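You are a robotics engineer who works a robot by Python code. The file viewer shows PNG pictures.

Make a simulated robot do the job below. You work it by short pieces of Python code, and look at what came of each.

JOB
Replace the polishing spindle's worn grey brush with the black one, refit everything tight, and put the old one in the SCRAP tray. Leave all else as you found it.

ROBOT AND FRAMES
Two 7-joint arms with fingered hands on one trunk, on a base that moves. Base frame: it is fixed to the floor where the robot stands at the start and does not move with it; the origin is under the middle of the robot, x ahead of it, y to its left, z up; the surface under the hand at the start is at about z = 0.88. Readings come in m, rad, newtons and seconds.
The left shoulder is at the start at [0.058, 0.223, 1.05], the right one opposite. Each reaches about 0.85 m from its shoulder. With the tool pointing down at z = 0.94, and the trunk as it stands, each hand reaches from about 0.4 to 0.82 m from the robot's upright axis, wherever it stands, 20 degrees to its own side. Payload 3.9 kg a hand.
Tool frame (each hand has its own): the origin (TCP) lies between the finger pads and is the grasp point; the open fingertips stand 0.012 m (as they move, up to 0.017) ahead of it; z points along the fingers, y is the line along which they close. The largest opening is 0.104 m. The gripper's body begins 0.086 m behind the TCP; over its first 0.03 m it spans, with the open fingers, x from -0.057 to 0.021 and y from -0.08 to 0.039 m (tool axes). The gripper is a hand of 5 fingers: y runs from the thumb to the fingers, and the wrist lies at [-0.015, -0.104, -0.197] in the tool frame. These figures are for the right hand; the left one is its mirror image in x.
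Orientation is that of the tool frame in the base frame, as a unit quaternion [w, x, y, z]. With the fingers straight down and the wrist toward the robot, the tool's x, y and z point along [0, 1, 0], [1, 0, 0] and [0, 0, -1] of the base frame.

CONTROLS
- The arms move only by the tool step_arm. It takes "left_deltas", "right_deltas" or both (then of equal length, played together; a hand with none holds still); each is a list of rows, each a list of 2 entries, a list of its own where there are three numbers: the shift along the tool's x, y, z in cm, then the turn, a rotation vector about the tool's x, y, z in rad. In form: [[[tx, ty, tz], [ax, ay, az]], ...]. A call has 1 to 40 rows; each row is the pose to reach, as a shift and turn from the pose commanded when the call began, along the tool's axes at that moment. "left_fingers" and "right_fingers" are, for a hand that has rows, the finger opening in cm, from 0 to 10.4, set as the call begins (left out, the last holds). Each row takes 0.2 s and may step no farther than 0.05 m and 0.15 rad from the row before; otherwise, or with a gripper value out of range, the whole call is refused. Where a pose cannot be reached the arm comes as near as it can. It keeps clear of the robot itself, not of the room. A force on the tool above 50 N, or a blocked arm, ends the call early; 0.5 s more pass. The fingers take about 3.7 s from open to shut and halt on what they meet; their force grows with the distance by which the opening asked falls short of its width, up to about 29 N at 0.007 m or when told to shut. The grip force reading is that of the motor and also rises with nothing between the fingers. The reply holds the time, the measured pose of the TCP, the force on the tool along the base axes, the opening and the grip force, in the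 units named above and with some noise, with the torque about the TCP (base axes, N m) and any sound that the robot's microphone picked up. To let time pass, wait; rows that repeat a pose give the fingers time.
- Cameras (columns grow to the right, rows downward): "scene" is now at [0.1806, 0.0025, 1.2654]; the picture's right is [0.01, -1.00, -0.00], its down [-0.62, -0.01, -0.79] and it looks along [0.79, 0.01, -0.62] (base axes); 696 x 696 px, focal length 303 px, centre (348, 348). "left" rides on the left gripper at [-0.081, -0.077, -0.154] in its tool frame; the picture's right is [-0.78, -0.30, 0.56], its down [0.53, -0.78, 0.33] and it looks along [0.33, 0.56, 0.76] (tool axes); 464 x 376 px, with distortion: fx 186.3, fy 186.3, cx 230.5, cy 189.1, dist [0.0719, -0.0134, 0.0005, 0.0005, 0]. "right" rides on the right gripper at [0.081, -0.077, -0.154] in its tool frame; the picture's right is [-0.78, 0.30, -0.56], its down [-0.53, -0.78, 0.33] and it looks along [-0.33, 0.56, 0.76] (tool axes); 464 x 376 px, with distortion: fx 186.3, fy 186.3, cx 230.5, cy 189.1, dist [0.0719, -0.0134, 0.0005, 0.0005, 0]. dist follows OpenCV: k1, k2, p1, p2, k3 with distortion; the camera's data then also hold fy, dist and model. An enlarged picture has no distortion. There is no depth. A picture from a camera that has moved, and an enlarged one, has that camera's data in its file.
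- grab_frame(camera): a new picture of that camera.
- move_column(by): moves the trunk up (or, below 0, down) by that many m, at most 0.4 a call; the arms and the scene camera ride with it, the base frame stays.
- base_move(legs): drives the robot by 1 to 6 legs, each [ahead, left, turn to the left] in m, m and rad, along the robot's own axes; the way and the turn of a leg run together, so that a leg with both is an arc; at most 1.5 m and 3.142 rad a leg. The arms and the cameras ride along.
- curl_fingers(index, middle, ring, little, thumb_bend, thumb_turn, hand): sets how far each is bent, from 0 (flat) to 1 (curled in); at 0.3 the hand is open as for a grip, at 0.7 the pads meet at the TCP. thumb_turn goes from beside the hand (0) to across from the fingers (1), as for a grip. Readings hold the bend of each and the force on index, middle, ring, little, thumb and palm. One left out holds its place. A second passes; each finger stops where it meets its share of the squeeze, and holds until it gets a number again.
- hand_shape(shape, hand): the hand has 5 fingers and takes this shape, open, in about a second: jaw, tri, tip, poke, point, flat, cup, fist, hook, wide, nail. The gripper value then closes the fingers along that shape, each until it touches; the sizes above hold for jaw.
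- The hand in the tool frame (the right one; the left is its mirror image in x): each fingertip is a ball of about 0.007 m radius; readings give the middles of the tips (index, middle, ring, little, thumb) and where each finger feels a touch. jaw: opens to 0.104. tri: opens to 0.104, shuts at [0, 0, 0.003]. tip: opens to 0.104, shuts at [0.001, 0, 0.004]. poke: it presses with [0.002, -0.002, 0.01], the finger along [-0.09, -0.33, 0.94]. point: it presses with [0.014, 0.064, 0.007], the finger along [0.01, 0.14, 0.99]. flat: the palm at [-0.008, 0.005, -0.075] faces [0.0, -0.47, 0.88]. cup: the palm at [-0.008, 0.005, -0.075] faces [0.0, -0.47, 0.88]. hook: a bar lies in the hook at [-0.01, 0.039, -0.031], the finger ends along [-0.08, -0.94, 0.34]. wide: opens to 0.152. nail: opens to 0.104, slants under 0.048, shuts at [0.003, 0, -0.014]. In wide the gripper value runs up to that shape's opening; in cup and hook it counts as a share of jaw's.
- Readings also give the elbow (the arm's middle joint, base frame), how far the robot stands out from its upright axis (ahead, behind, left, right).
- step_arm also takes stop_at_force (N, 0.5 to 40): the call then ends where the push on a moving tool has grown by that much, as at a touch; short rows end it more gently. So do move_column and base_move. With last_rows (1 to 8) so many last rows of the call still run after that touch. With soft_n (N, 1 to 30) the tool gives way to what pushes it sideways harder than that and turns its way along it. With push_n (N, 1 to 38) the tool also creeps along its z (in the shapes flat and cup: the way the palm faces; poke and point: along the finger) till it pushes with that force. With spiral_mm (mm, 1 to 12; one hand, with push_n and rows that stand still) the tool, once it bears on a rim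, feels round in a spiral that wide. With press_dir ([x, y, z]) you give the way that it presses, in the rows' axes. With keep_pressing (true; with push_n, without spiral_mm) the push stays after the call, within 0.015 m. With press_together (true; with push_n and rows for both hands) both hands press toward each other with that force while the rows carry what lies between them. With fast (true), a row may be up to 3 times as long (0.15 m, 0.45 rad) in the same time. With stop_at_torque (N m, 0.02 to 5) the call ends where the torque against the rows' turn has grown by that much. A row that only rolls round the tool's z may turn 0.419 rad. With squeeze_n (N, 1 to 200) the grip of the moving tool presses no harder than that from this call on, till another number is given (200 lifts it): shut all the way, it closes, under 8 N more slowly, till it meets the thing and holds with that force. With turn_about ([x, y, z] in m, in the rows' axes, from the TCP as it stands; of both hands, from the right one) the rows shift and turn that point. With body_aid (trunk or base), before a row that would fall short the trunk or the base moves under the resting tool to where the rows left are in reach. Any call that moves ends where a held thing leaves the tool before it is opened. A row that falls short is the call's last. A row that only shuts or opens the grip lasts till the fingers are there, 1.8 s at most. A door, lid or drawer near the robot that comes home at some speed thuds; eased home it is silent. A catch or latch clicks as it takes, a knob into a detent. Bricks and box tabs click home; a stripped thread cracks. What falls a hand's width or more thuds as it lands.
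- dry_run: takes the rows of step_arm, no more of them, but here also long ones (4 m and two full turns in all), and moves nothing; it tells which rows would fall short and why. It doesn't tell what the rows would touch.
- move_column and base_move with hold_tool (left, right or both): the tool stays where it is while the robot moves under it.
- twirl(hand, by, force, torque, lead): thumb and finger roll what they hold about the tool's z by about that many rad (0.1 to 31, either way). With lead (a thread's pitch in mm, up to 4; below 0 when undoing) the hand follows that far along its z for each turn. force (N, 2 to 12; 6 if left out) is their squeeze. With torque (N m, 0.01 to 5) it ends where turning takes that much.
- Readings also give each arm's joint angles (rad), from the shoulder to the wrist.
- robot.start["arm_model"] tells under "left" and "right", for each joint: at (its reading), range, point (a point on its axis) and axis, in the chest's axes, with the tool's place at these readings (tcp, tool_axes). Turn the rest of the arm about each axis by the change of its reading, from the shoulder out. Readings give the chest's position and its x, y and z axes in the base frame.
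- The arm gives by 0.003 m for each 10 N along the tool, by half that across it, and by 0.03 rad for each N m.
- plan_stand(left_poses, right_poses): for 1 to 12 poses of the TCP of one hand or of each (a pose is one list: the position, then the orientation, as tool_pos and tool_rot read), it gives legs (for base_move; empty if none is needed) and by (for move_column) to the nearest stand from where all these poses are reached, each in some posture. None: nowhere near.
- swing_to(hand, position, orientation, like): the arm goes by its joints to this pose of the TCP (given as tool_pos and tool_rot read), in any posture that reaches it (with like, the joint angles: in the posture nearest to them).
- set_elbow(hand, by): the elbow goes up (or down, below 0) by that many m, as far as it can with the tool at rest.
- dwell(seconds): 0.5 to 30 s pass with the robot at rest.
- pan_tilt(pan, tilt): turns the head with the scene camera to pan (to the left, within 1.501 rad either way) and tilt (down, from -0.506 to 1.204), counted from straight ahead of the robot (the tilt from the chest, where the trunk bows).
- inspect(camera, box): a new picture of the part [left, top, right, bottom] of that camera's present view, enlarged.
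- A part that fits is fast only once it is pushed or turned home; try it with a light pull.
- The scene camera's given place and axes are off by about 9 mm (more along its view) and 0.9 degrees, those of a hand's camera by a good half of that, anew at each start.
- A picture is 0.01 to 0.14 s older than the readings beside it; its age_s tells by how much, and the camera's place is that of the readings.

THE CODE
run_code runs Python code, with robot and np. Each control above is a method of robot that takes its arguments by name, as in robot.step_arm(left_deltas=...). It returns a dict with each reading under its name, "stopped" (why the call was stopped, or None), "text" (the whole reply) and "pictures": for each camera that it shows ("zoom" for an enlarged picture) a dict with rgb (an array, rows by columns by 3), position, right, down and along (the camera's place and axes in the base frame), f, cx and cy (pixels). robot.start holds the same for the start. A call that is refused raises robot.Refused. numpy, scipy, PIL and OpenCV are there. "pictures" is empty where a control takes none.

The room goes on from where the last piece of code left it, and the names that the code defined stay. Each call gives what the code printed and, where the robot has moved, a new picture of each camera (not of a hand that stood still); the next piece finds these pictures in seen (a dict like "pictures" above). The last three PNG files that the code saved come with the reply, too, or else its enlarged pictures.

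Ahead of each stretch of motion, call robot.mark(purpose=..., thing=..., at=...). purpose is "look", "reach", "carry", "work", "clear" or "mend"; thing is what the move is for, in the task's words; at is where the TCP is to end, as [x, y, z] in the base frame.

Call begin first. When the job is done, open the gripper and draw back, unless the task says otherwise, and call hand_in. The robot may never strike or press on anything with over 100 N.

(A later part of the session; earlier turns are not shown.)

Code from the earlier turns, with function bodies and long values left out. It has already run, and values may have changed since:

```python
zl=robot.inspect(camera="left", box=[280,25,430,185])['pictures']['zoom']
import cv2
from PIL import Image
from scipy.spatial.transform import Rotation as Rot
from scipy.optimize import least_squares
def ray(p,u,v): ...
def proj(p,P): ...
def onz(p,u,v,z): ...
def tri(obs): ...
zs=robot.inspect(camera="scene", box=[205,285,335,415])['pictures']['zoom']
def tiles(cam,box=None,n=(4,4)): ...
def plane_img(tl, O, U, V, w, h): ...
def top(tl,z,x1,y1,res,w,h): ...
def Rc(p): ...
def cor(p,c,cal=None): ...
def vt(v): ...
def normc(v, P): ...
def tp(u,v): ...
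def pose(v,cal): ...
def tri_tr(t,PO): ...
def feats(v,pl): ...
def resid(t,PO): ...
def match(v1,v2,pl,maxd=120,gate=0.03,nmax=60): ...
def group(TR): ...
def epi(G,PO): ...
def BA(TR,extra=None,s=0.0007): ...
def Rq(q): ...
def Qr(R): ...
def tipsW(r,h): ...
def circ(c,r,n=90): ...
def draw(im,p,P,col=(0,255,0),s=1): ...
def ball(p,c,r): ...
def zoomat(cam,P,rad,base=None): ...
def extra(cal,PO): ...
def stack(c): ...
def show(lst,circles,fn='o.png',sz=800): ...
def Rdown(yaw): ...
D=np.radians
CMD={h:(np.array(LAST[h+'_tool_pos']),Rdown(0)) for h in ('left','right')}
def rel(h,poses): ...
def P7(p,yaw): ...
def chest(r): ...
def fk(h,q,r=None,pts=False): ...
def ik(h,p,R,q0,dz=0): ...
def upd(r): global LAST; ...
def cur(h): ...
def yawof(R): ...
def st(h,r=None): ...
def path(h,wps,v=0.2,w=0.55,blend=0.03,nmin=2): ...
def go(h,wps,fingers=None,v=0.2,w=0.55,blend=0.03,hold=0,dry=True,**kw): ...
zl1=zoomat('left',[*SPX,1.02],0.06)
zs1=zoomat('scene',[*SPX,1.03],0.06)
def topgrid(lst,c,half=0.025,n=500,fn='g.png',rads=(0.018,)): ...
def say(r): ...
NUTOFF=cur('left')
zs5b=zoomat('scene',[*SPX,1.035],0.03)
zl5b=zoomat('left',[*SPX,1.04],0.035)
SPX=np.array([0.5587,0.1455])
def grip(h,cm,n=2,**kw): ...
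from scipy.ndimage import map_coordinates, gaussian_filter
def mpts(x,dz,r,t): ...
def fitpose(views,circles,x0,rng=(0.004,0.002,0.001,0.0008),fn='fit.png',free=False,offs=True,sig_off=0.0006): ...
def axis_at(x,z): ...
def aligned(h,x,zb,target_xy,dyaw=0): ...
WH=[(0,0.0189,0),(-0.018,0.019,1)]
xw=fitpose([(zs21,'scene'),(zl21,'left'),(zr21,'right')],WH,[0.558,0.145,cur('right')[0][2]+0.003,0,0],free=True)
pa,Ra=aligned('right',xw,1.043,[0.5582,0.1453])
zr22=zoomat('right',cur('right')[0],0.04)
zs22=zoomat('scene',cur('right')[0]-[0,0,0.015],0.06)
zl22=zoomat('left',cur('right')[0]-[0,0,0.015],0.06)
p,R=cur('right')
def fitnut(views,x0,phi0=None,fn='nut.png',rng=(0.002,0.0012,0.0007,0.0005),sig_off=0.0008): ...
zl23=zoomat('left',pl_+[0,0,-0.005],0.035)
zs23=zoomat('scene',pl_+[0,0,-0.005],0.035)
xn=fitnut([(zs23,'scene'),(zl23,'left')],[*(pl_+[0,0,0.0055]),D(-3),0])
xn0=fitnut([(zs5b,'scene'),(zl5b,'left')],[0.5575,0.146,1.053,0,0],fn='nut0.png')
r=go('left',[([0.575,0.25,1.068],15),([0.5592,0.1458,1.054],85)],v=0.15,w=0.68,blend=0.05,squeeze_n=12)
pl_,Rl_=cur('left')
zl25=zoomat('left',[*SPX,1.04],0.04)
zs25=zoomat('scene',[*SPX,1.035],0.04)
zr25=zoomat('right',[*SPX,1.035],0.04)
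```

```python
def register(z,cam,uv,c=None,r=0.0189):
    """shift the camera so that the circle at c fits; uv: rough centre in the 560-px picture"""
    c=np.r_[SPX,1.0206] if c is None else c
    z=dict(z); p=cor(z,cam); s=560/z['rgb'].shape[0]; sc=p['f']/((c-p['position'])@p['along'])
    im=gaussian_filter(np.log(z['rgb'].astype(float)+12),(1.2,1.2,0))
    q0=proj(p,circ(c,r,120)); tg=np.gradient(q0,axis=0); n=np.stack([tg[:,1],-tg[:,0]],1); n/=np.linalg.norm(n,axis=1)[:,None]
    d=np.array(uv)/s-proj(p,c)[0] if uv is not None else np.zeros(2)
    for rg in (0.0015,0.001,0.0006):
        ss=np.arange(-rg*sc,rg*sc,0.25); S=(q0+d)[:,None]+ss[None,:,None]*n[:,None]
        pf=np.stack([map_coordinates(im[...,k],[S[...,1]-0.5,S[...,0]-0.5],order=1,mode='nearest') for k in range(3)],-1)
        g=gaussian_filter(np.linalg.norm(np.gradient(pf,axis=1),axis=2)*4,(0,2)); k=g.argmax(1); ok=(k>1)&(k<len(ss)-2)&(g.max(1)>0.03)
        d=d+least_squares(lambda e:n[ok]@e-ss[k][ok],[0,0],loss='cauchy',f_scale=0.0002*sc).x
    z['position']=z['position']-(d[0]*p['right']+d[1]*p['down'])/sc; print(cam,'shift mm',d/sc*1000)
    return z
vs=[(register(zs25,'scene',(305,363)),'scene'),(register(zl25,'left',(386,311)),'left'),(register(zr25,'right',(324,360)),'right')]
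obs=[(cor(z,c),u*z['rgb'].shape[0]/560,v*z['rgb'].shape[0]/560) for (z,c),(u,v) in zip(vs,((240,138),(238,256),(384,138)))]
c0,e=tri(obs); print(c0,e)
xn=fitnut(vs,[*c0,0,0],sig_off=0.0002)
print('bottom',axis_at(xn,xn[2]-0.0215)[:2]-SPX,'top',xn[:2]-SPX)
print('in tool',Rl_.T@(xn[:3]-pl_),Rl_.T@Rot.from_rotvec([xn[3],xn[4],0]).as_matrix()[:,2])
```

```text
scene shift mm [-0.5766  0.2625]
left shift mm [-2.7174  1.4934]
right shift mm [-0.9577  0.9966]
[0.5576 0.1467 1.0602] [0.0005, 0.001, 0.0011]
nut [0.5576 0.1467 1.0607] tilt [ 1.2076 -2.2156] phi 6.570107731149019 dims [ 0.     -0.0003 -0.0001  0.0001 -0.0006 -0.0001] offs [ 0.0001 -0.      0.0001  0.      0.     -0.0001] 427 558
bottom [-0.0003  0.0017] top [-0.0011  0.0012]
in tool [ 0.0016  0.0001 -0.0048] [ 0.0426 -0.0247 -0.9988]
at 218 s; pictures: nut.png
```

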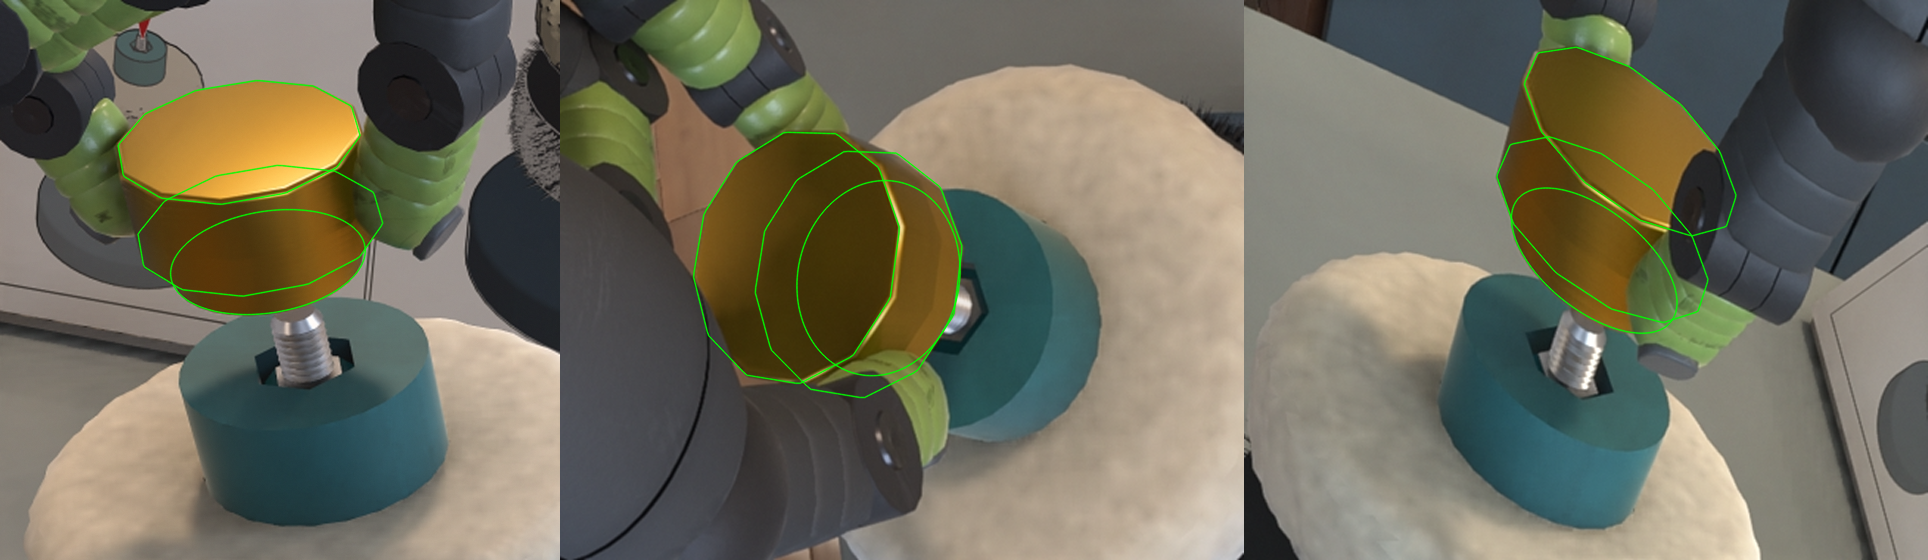

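View /workdir/runs/start0/nut.png

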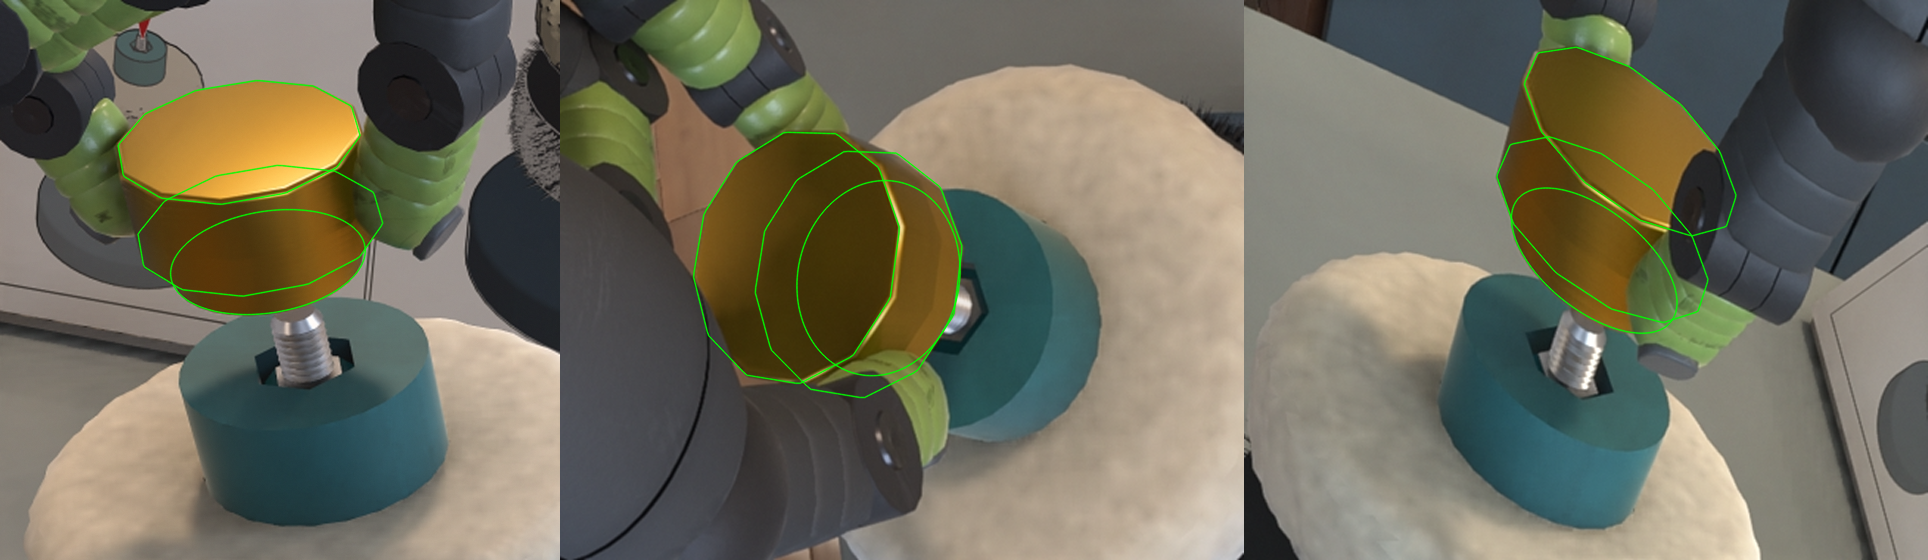

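```python
xn_=xn.copy(); xn_[4]+=D(0.5)
pa,Ra=aligned('left',xn_,xn[2]-0.0215,SPX); print(pa)
r=go('left',[(pa+[0,0,-0.005],Ra),(pa+[0,0,-0.018],Ra)],v=0.012,w=0.1,blend=0.002,stop_at_force=3)
def meas(guess=None,fn='nut.png',cams=('scene','left','right'),phi=None):
    pl_,Rl_=cur('left'); vs=[]; raw=[]
    for c in cams:
        z=zoomat(c,[*SPX,1.035],0.04); raw.append((z,c))
    return raw
raw=meas(); pl_,Rl_=cur('left')
show(raw,[circ([*SPX,pl_[2]+0.005],0.0178),circ([*SPX,1.0206],0.019)],sz=560)
```

```text
[0.5601 0.1452 1.0559]
left t 220.9 stop stopped in row 10 (left hand): the force on the tool changed by as much as was asked; the commanded pose now lies on the row's line, as far along as the tool got pos [0.5596 0.1436 1.0409] yaw 85.0 z [-0.0308 -0.0187 -0.9994] F [0.6, -0.1, 0.9] M [0.03, 0.0, -0.06] open 0.0277 grip 11.6 ff [12.4, 0.0, 0.0, 0.0, 12.5, 0.1]
  | left joints allow a turn about the tool's z of: [3.665, -0.524]
  | stopped in row 10 (left hand): the force on the tool changed by as much as was asked; the commanded pose now lies on the row's line, as far along as the tool got
at 221 s; pictures: scene, left, o.png
```

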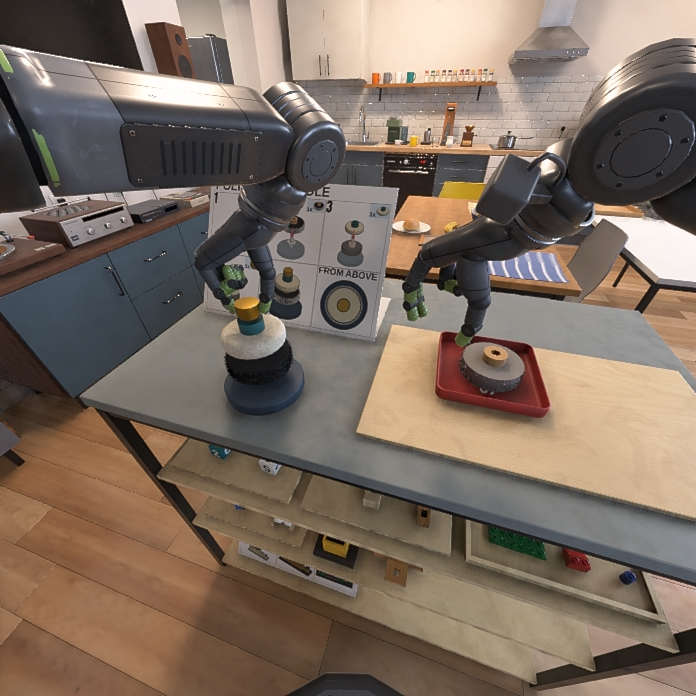

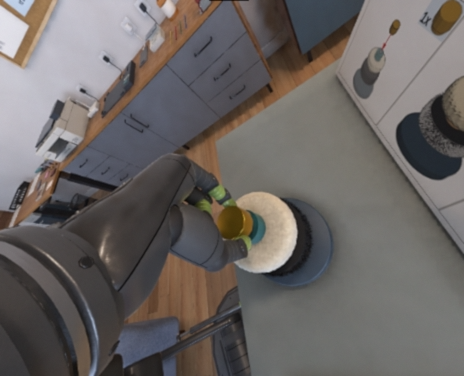

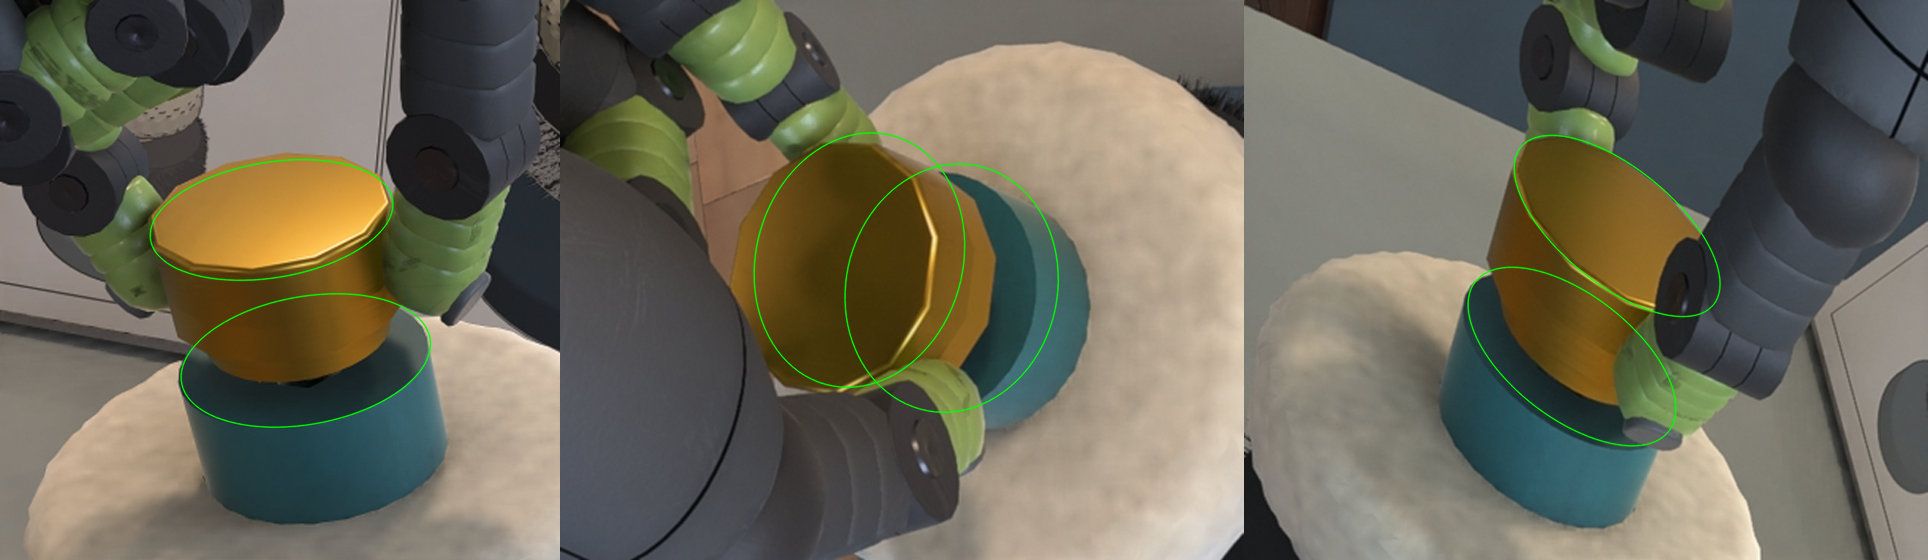

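```python
vs=[(register(raw[0][0],'scene',(304,362)),'scene'),(register(raw[1][0],'left',(372,300)),'left'),(register(raw[2][0],'right',(324,360)),'right')]
xn=fitnut(vs,[*SPX,1.047,0,0],sig_off=0.0002)
print('bottom',axis_at(xn,xn[2]-0.0215)[:2]-SPX,'top',xn[:2]-SPX)
# reference: the nut as found
v0=[(register(zs1,'scene',None),'scene'),(register(zl1,'left',None),'left'),(register(zl,'left',None),'left')]
xs0=fitnut(v0,[*SPX,1.042,0,0],sig_off=0.0002,fn='nut0.png')
```

```text
scene shift mm [-0.4266  0.249 ]
left shift mm [-3.2922  1.1542]
right shift mm [-0.9956  0.938 ]
nut [0.5589 0.1452 1.0477] tilt [ 0.5851 -1.0882] phi 6.2686682236600415 dims [ 0.     -0.0003 -0.0001  0.0002 -0.0007 -0.    ] offs [ 0.0001  0.      0.     -0.     -0.     -0.    ] 386 545
bottom [ 0.0006 -0.0001] top [ 0.0002 -0.0003]
scene shift mm [-0.1629  0.1665]
left shift mm [0.549 0.63 ]
left shift mm [-0.1614  0.6139]
nut [0.5582 0.1455 1.0429] tilt [-0.0606 -0.5915] phi 20.392780168148672 dims [ 0.     -0.0001 -0.0001  0.0002 -0.0004  0.0001] offs [ 0.0001  0.0001 -0.0002 -0.      0.0001  0.0001] 499 661
at 221 s; pictures: nut.png, nut0.png
```

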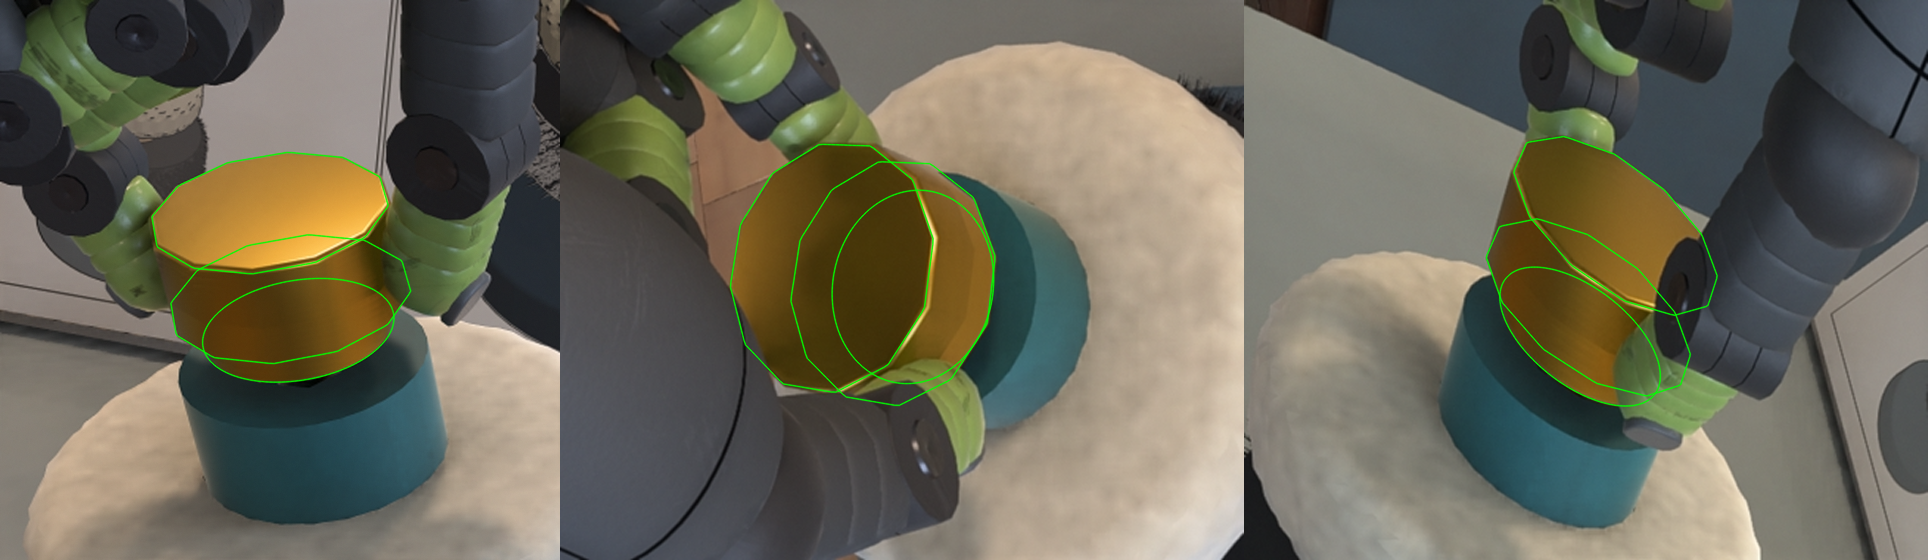

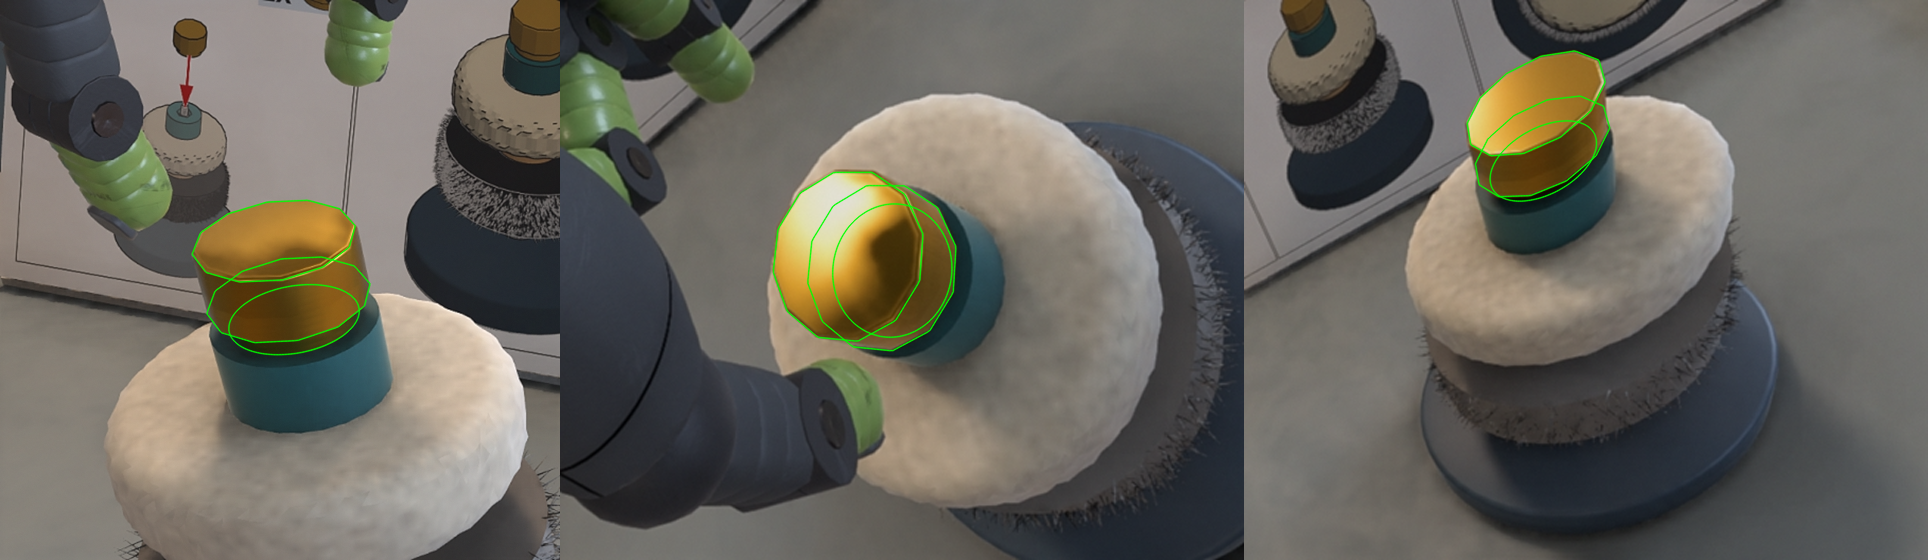

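```python
robot.mark(purpose="work",thing="screw the gold nut tight on the spindle",at=[0.5587,0.1452,1.037])
p,R=cur('left'); CMD['left']=(p,R)
tilt=Rot.from_matrix(Rdown(D(85)).T@R).as_rotvec()
n=24; k=np.arange(n); prof=np.minimum(1,np.minimum(k+0.8,n-k-0.2)/2.5); fr=np.cumsum(prof)/prof.sum()
pe=np.array([0.5587,0.1452,p[2]-0.0006])
poses=[(p+(pe-p)*min(1,1.5*f),Rdown(D(85-175*f))@Rot.from_rotvec(tilt*np.clip(2-2*f,0,1)).as_matrix()) for f in fr]
rows=rel('left',poses); t=robot.dry_run(left_deltas=rows)['text']; print(t)
assert 'every row is in reach' in t
r=upd(robot.step_arm(left_deltas=rows,push_n=2.5,stop_at_torque=0.18)); st('left',r); say(r); print(r['left_fingertips'])
raw=meas()
vs=[(register(raw[0][0],'scene',None),'scene'),(register(raw[1][0],'left',None),'left'),(register(raw[2][0],'right',(324,360)),'right')]
xn=fitnut(vs,[*SPX,1.047,0,0],sig_off=0.0002)
```

```text
every row is in reach
left fingertips at the last pose, as now bent (base frame): [[0.557, 0.125, 1.036], [0.566, 0.15, 1.1], [0.583, 0.152, 1.106], [0.595, 0.152, 1.111], [0.557, 0.17, 1.038]]
left t 226.2 stop None pos [0.5571 0.1461 1.0408] yaw -89.9 z [ 0.    -0.002 -1.   ] F [-4.1, -2.1, 0.9] M [0.09, 0.03, 0.01] open 0.0296 grip 11.5 ff [14.4, 0.0, 0.0, 0.0, 11.7, 0.1]
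  | left joints allow a turn about the tool's z of: [0.698, -3.491]
[[0.0003, 0.0231, 0.0042], [0.0079, -0.0029, -0.0584], [0.0252, -0.0054, -0.0651], [0.0371, -0.0052, -0.0701], [-0.0003, -0.0218, 0.0014]]
scene shift mm [-0.5475  0.2848]
left shift mm [-0.8137 -1.472 ]
right shift mm [-1.3738  0.282 ]
nut [0.559  0.1452 1.0471] tilt [ 1.1108 -0.2373] phi 13.414112204436725 dims [ 0.     -0.0003 -0.0002  0.0002 -0.0008 -0.    ] offs [ 0.0001  0.      0.0001  0.0001  0.0001 -0.    ] 413 576
at 226 s; pictures: scene, left, nut.png
```

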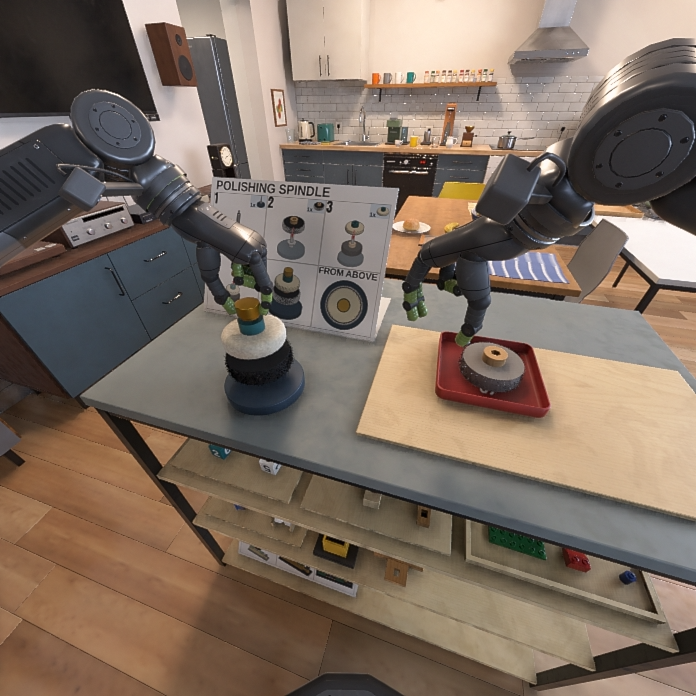

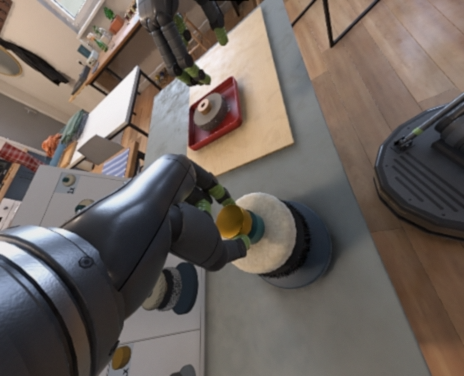

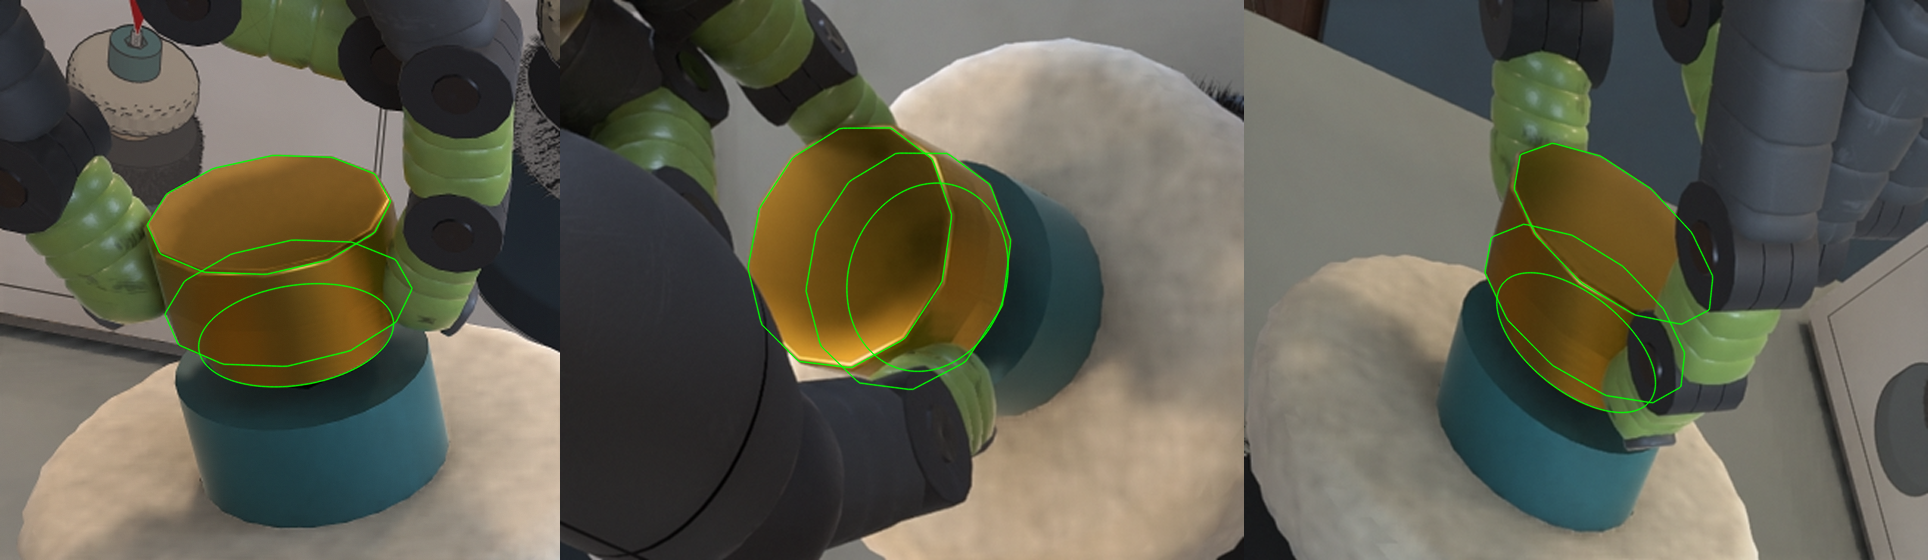

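```python
r=upd(robot.twirl(hand="left",by=28.0,force=12,lead=1.25,torque=0.3)); st('left',r); say(r); print(r['left_fingertips'])
raw=meas(); pl_,Rl_=cur('left')
show(raw,[circ([*SPX,1.0425],0.0178),circ([*SPX,1.0206],0.019)],sz=560)
```

```text
left t 285.5 stop None pos [0.5574 0.1469 1.035 ] yaw -90.0 z [ 0.    -0.002 -1.   ] F [-1.2, 0.2, 0.0] M [0.01, -0.02, -0.04] open 0.0343 grip 0.0 ff [0.1, 0.1, 0.0, 0.0, 0.0, 0.0]
  | fingers rolled: 20.019
  | strokes: 30
[[-0.0094, 0.0245, 0.0041], [0.0081, -0.0033, -0.052], [0.0249, -0.0066, -0.0585], [0.0368, -0.0063, -0.0648], [0.0106, -0.0236, 0.003]]
at 286 s; pictures: scene, left, o.png
```

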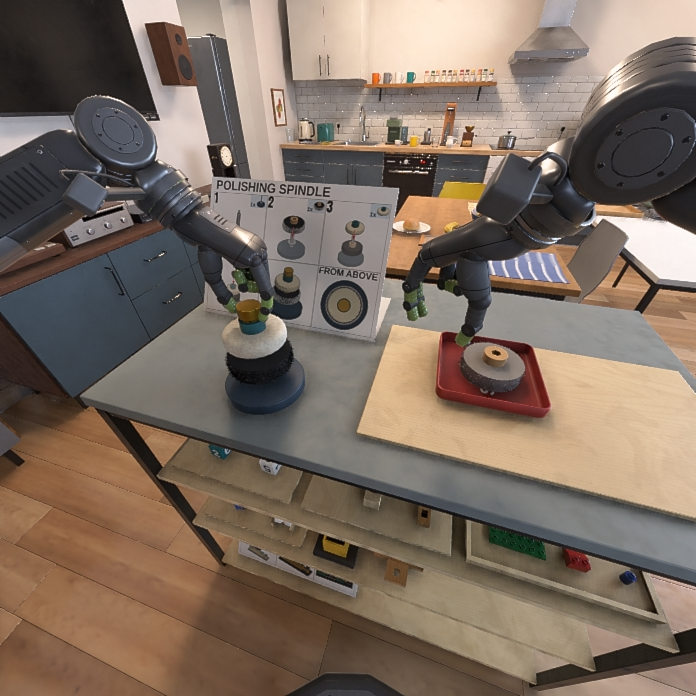

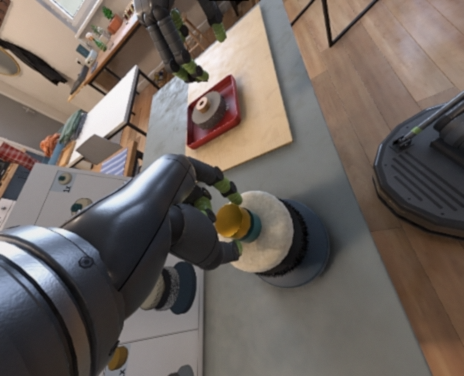

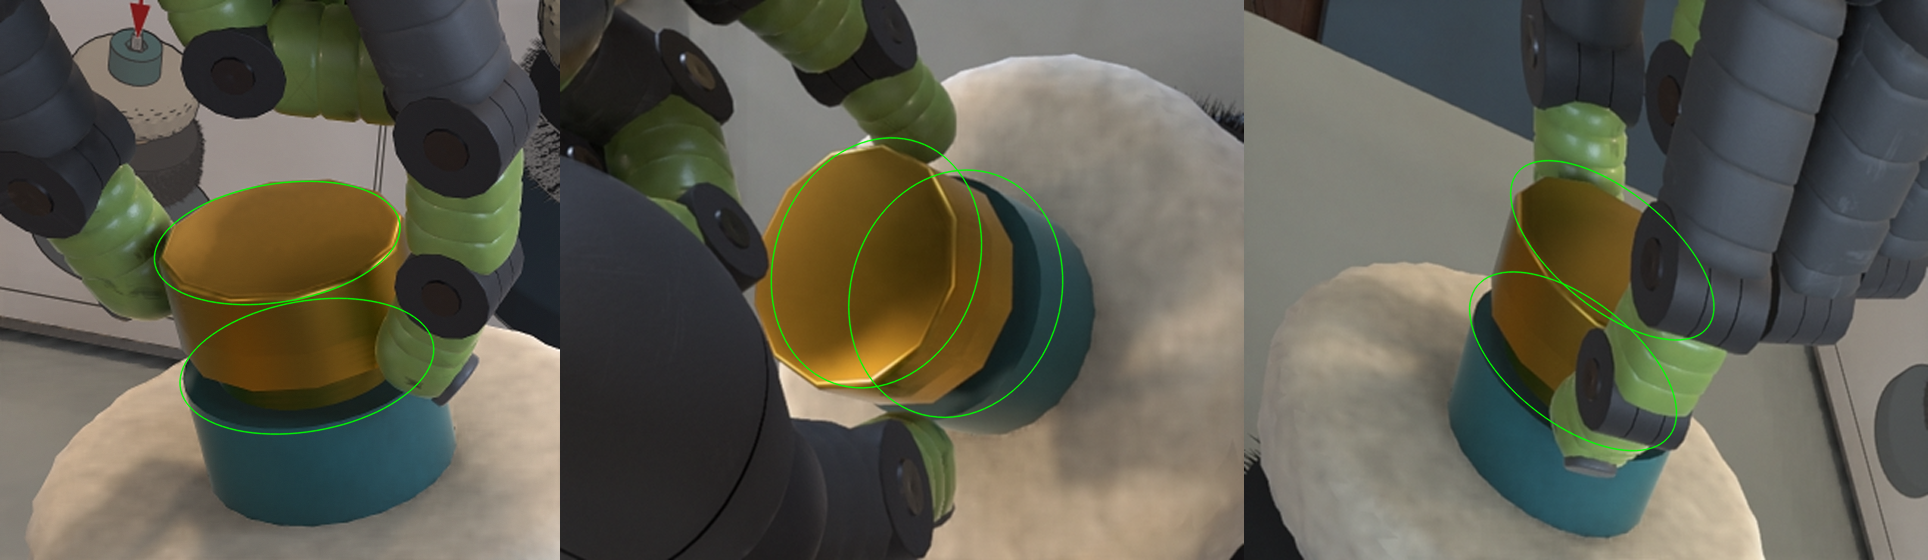

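```python
vs=[(register(raw[0][0],'scene',(310,364)),'scene'),(register(raw[1][0],'left',(376,298)),'left'),(register(raw[2][0],'right',(332,372)),'right')]
xn=fitnut(vs,[*SPX,1.043,0,0],sig_off=0.0002)
zs26=zoomat('scene',[*SPX,1.0],0.065)
topgrid([(zs22,'scene'),(zs26,'scene')],[*SPX,1.002],half=0.06,n=700,fn='g2.png',rads=())
zs27=robot.inspect(camera="scene", box=[205,285,335,415])['pictures']['zoom']
topgrid([(zs,'scene'),(zs27,'scene')],[*SPX,0.898],half=0.1,n=700,fn='g3.png',rads=(0.068,))
```

```text
scene shift mm [ 0.4057 -0.7536]
left shift mm [-3.2838  0.6662]
right shift mm [0.6115 1.9806]
nut [0.5588 0.1453 1.0424] tilt [ 1.1708 -0.0941] phi 21.331374799210334 dims [ 0.     -0.0003 -0.0001  0.0002 -0.0004 -0.0001] offs [ 0.     -0.0001  0.0001  0.      0.     -0.0001] 384 571
at 286 s; pictures: nut.png, g2.png, g3.png
```

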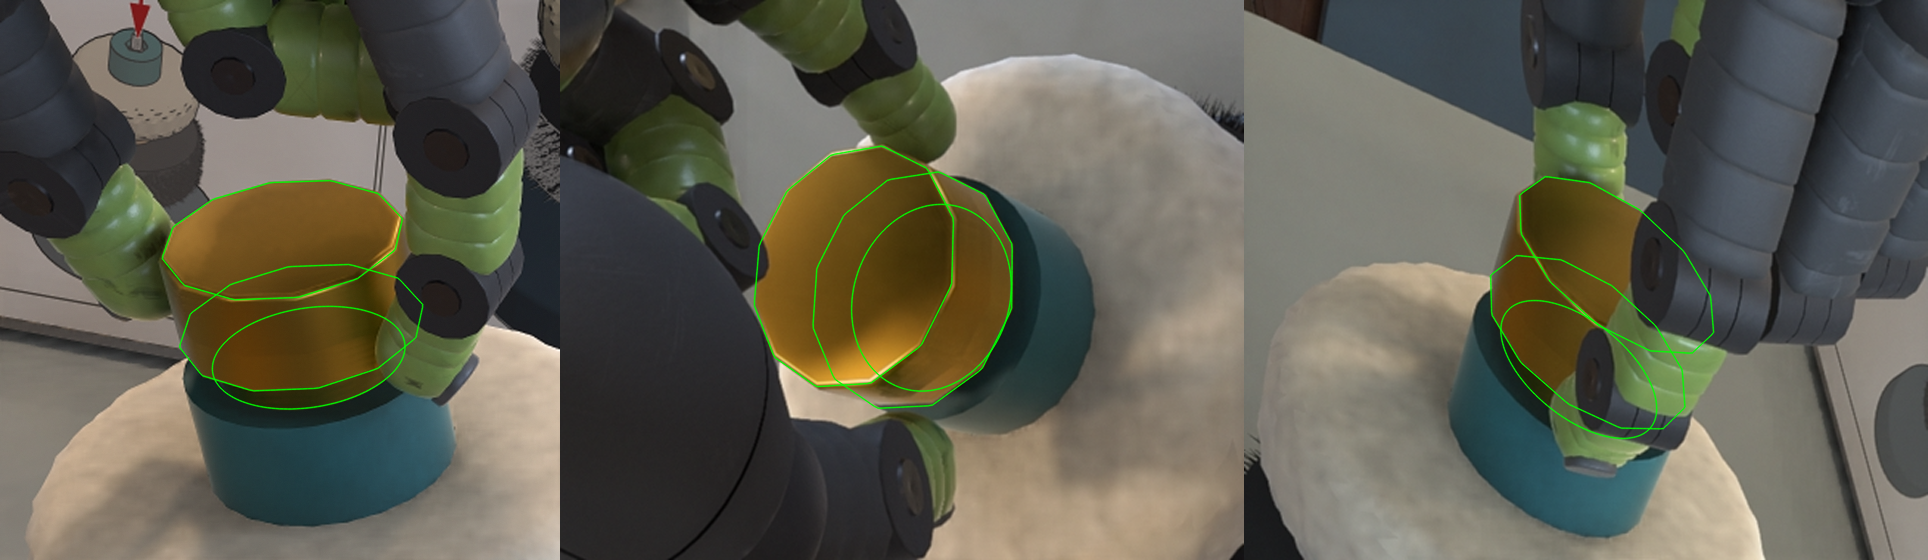

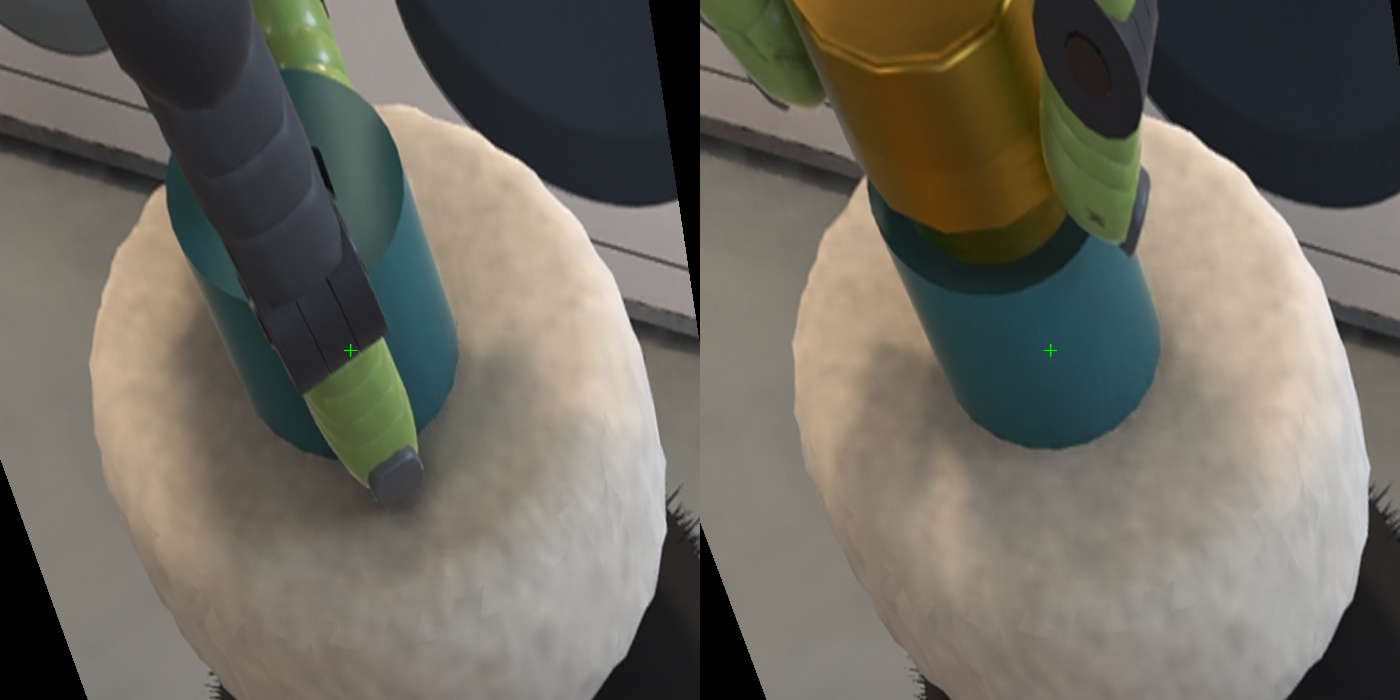

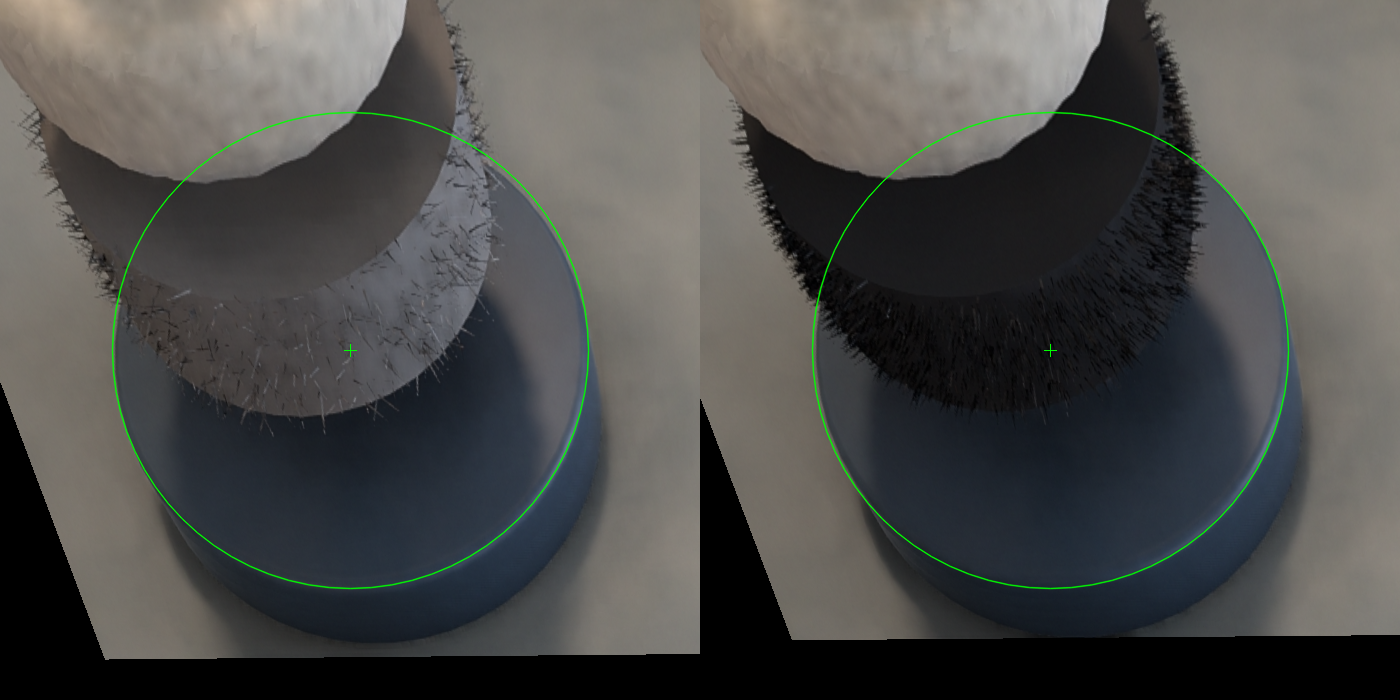

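```python
r=upd(robot.twirl(hand="left",by=5.0,force=12,lead=1.25,torque=0.3)); st('left',r); say(r); print(r['left_fingertips'])
raw=meas(); pl_,Rl_=cur('left')
show(raw,[circ([*SPX,1.0425],0.0178),circ([*SPX,1.0206],0.019)],sz=560)
```

```text
left t 316.1 stop None pos [0.558  0.1482 1.0342] yaw -90.0 z [ 0.    -0.002 -1.   ] F [-0.8, -0.1, 0.9] M [0.02, -0.03, -0.01] open 0.0393 grip 0.0 ff [0.0, 0.1, 0.1, 0.1, 0.1, 0.1]
  | fingers rolled: 4.974
  | strokes: 14
[[0.0001, 0.0276, 0.0031], [0.0078, -0.0027, -0.0502], [0.0249, -0.0066, -0.0585], [0.0353, -0.0077, -0.0661], [-0.0004, -0.0254, 0.0036]]
at 316 s; pictures: scene, left, o.png
```

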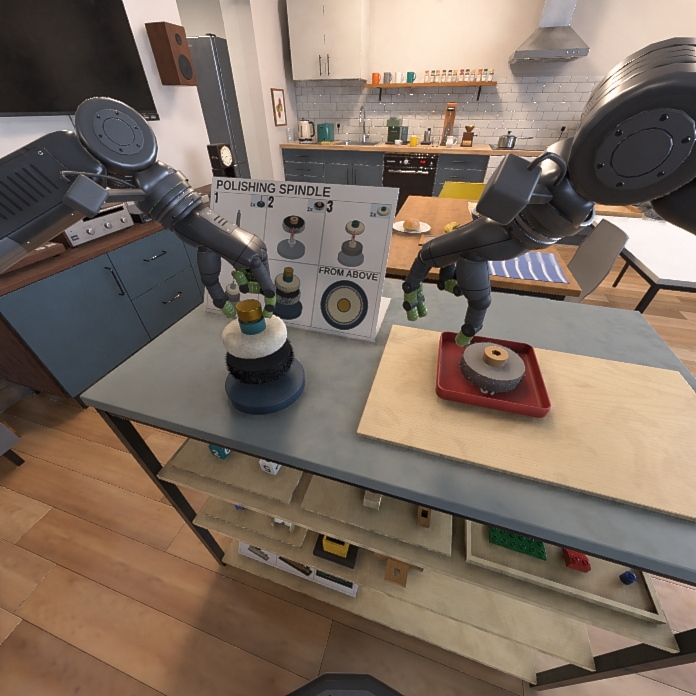

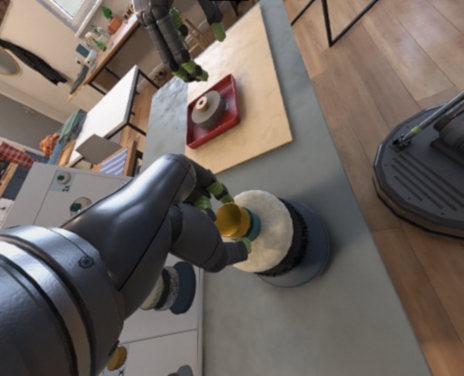

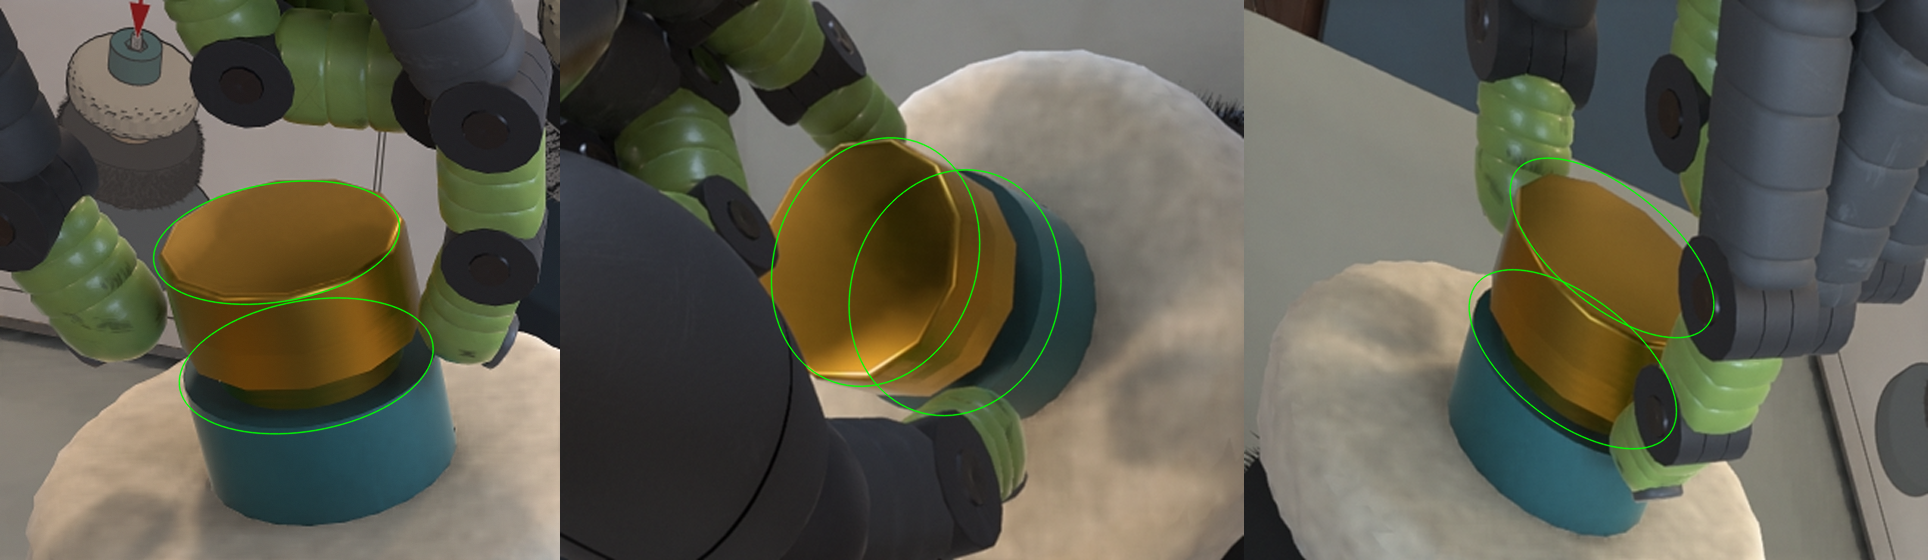

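```python
vs=[(register(raw[0][0],'scene',(310,364)),'scene'),(register(raw[1][0],'left',(380,292)),'left'),(register(raw[2][0],'right',(332,370)),'right')]
xn=fitnut(vs,[*SPX,1.0425,0,0],phi0=D(21),sig_off=0.0002,fn=None)
p,R=cur('left')
r=go('left',[(p+[0,-0.001,0.003],R)],v=0.03,fingers=0,squeeze_n=28,hold=6)
r=upd(robot.step_arm(left_deltas=[[[0,0,0],[0,0,0.02*(i+1)]] for i in range(24)],stop_at_torque=0.4)); st('left',r); say(r); print(r['left_fingertips'])
raw=meas()
vs=[(register(raw[0][0],'scene',(310,364)),'scene'),(register(raw[2][0],'right',(332,370)),'right')]
xn=fitnut(vs,[*SPX,1.0425,0,0],sig_off=0.0002)
zs28=zoomat('scene',[*SPX,1.0],0.065)
topgrid([(zs26,'scene'),(zs28,'scene')],[*SPX,1.002],half=0.06,n=700,fn='g2.png',rads=())
```

```text
scene shift mm [ 0.5265 -0.8005]
left shift mm [-2.7495 -0.3764]
right shift mm [0.8283 2.0504]
nut [0.5587 0.1454 1.0424] tilt [ 0.917  -0.1611] phi 18.17010331834412 dims [ 0.     -0.0003 -0.0001  0.0001 -0.0005 -0.0001] offs [ 0.0001 -0.0001  0.      0.0001 -0.0001 -0.0001] 452 625
left t 318.6 stop None pos [0.5578 0.1479 1.0343] yaw -90.1 z [-0.    -0.002 -1.   ] F [0.8, -0.4, -7.1] M [-0.07, 0.01, -0.04] open 0.0277 grip 27.9 ff [25.9, 0.0, 0.1, 0.1, 26.0, 0.0]
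  | left joints allow a turn about the tool's z of: [0.698, -3.491]
left t 326.7 stop None pos [0.5581 0.1529 1.0379] yaw -117.3 z [ 0.0005 -0.0063 -1.    ] F [-4.0, 11.4, 1.8] M [-0.02, -0.06, -0.01] open 0.0068 grip 28.3 ff [4.8, 0.0, 0.0, 0.1, 0.0, 0.0]
  | left joints allow a turn about the tool's z of: [0.175, -4.014]
[[-0.0044, -0.0034, -0.0017], [0.0092, -0.003, -0.0586], [0.0248, -0.004, -0.0657], [0.0372, -0.0059, -0.0709], [0.0062, -0.0039, -0.0013]]
scene shift mm [ 1.1018 -0.353 ]
right shift mm [-1.8235 -0.0149]
nut [0.5609 0.1456 1.0419] tilt [4.0763 1.477 ] phi 4.8149374399498415 dims [-0.     -0.     -0.      0.      0.0001 -0.0001] offs [ 0.      0.0001  0.     -0.0001] 41 95
at 327 s; pictures: scene, left, nut.png, g2.png
```

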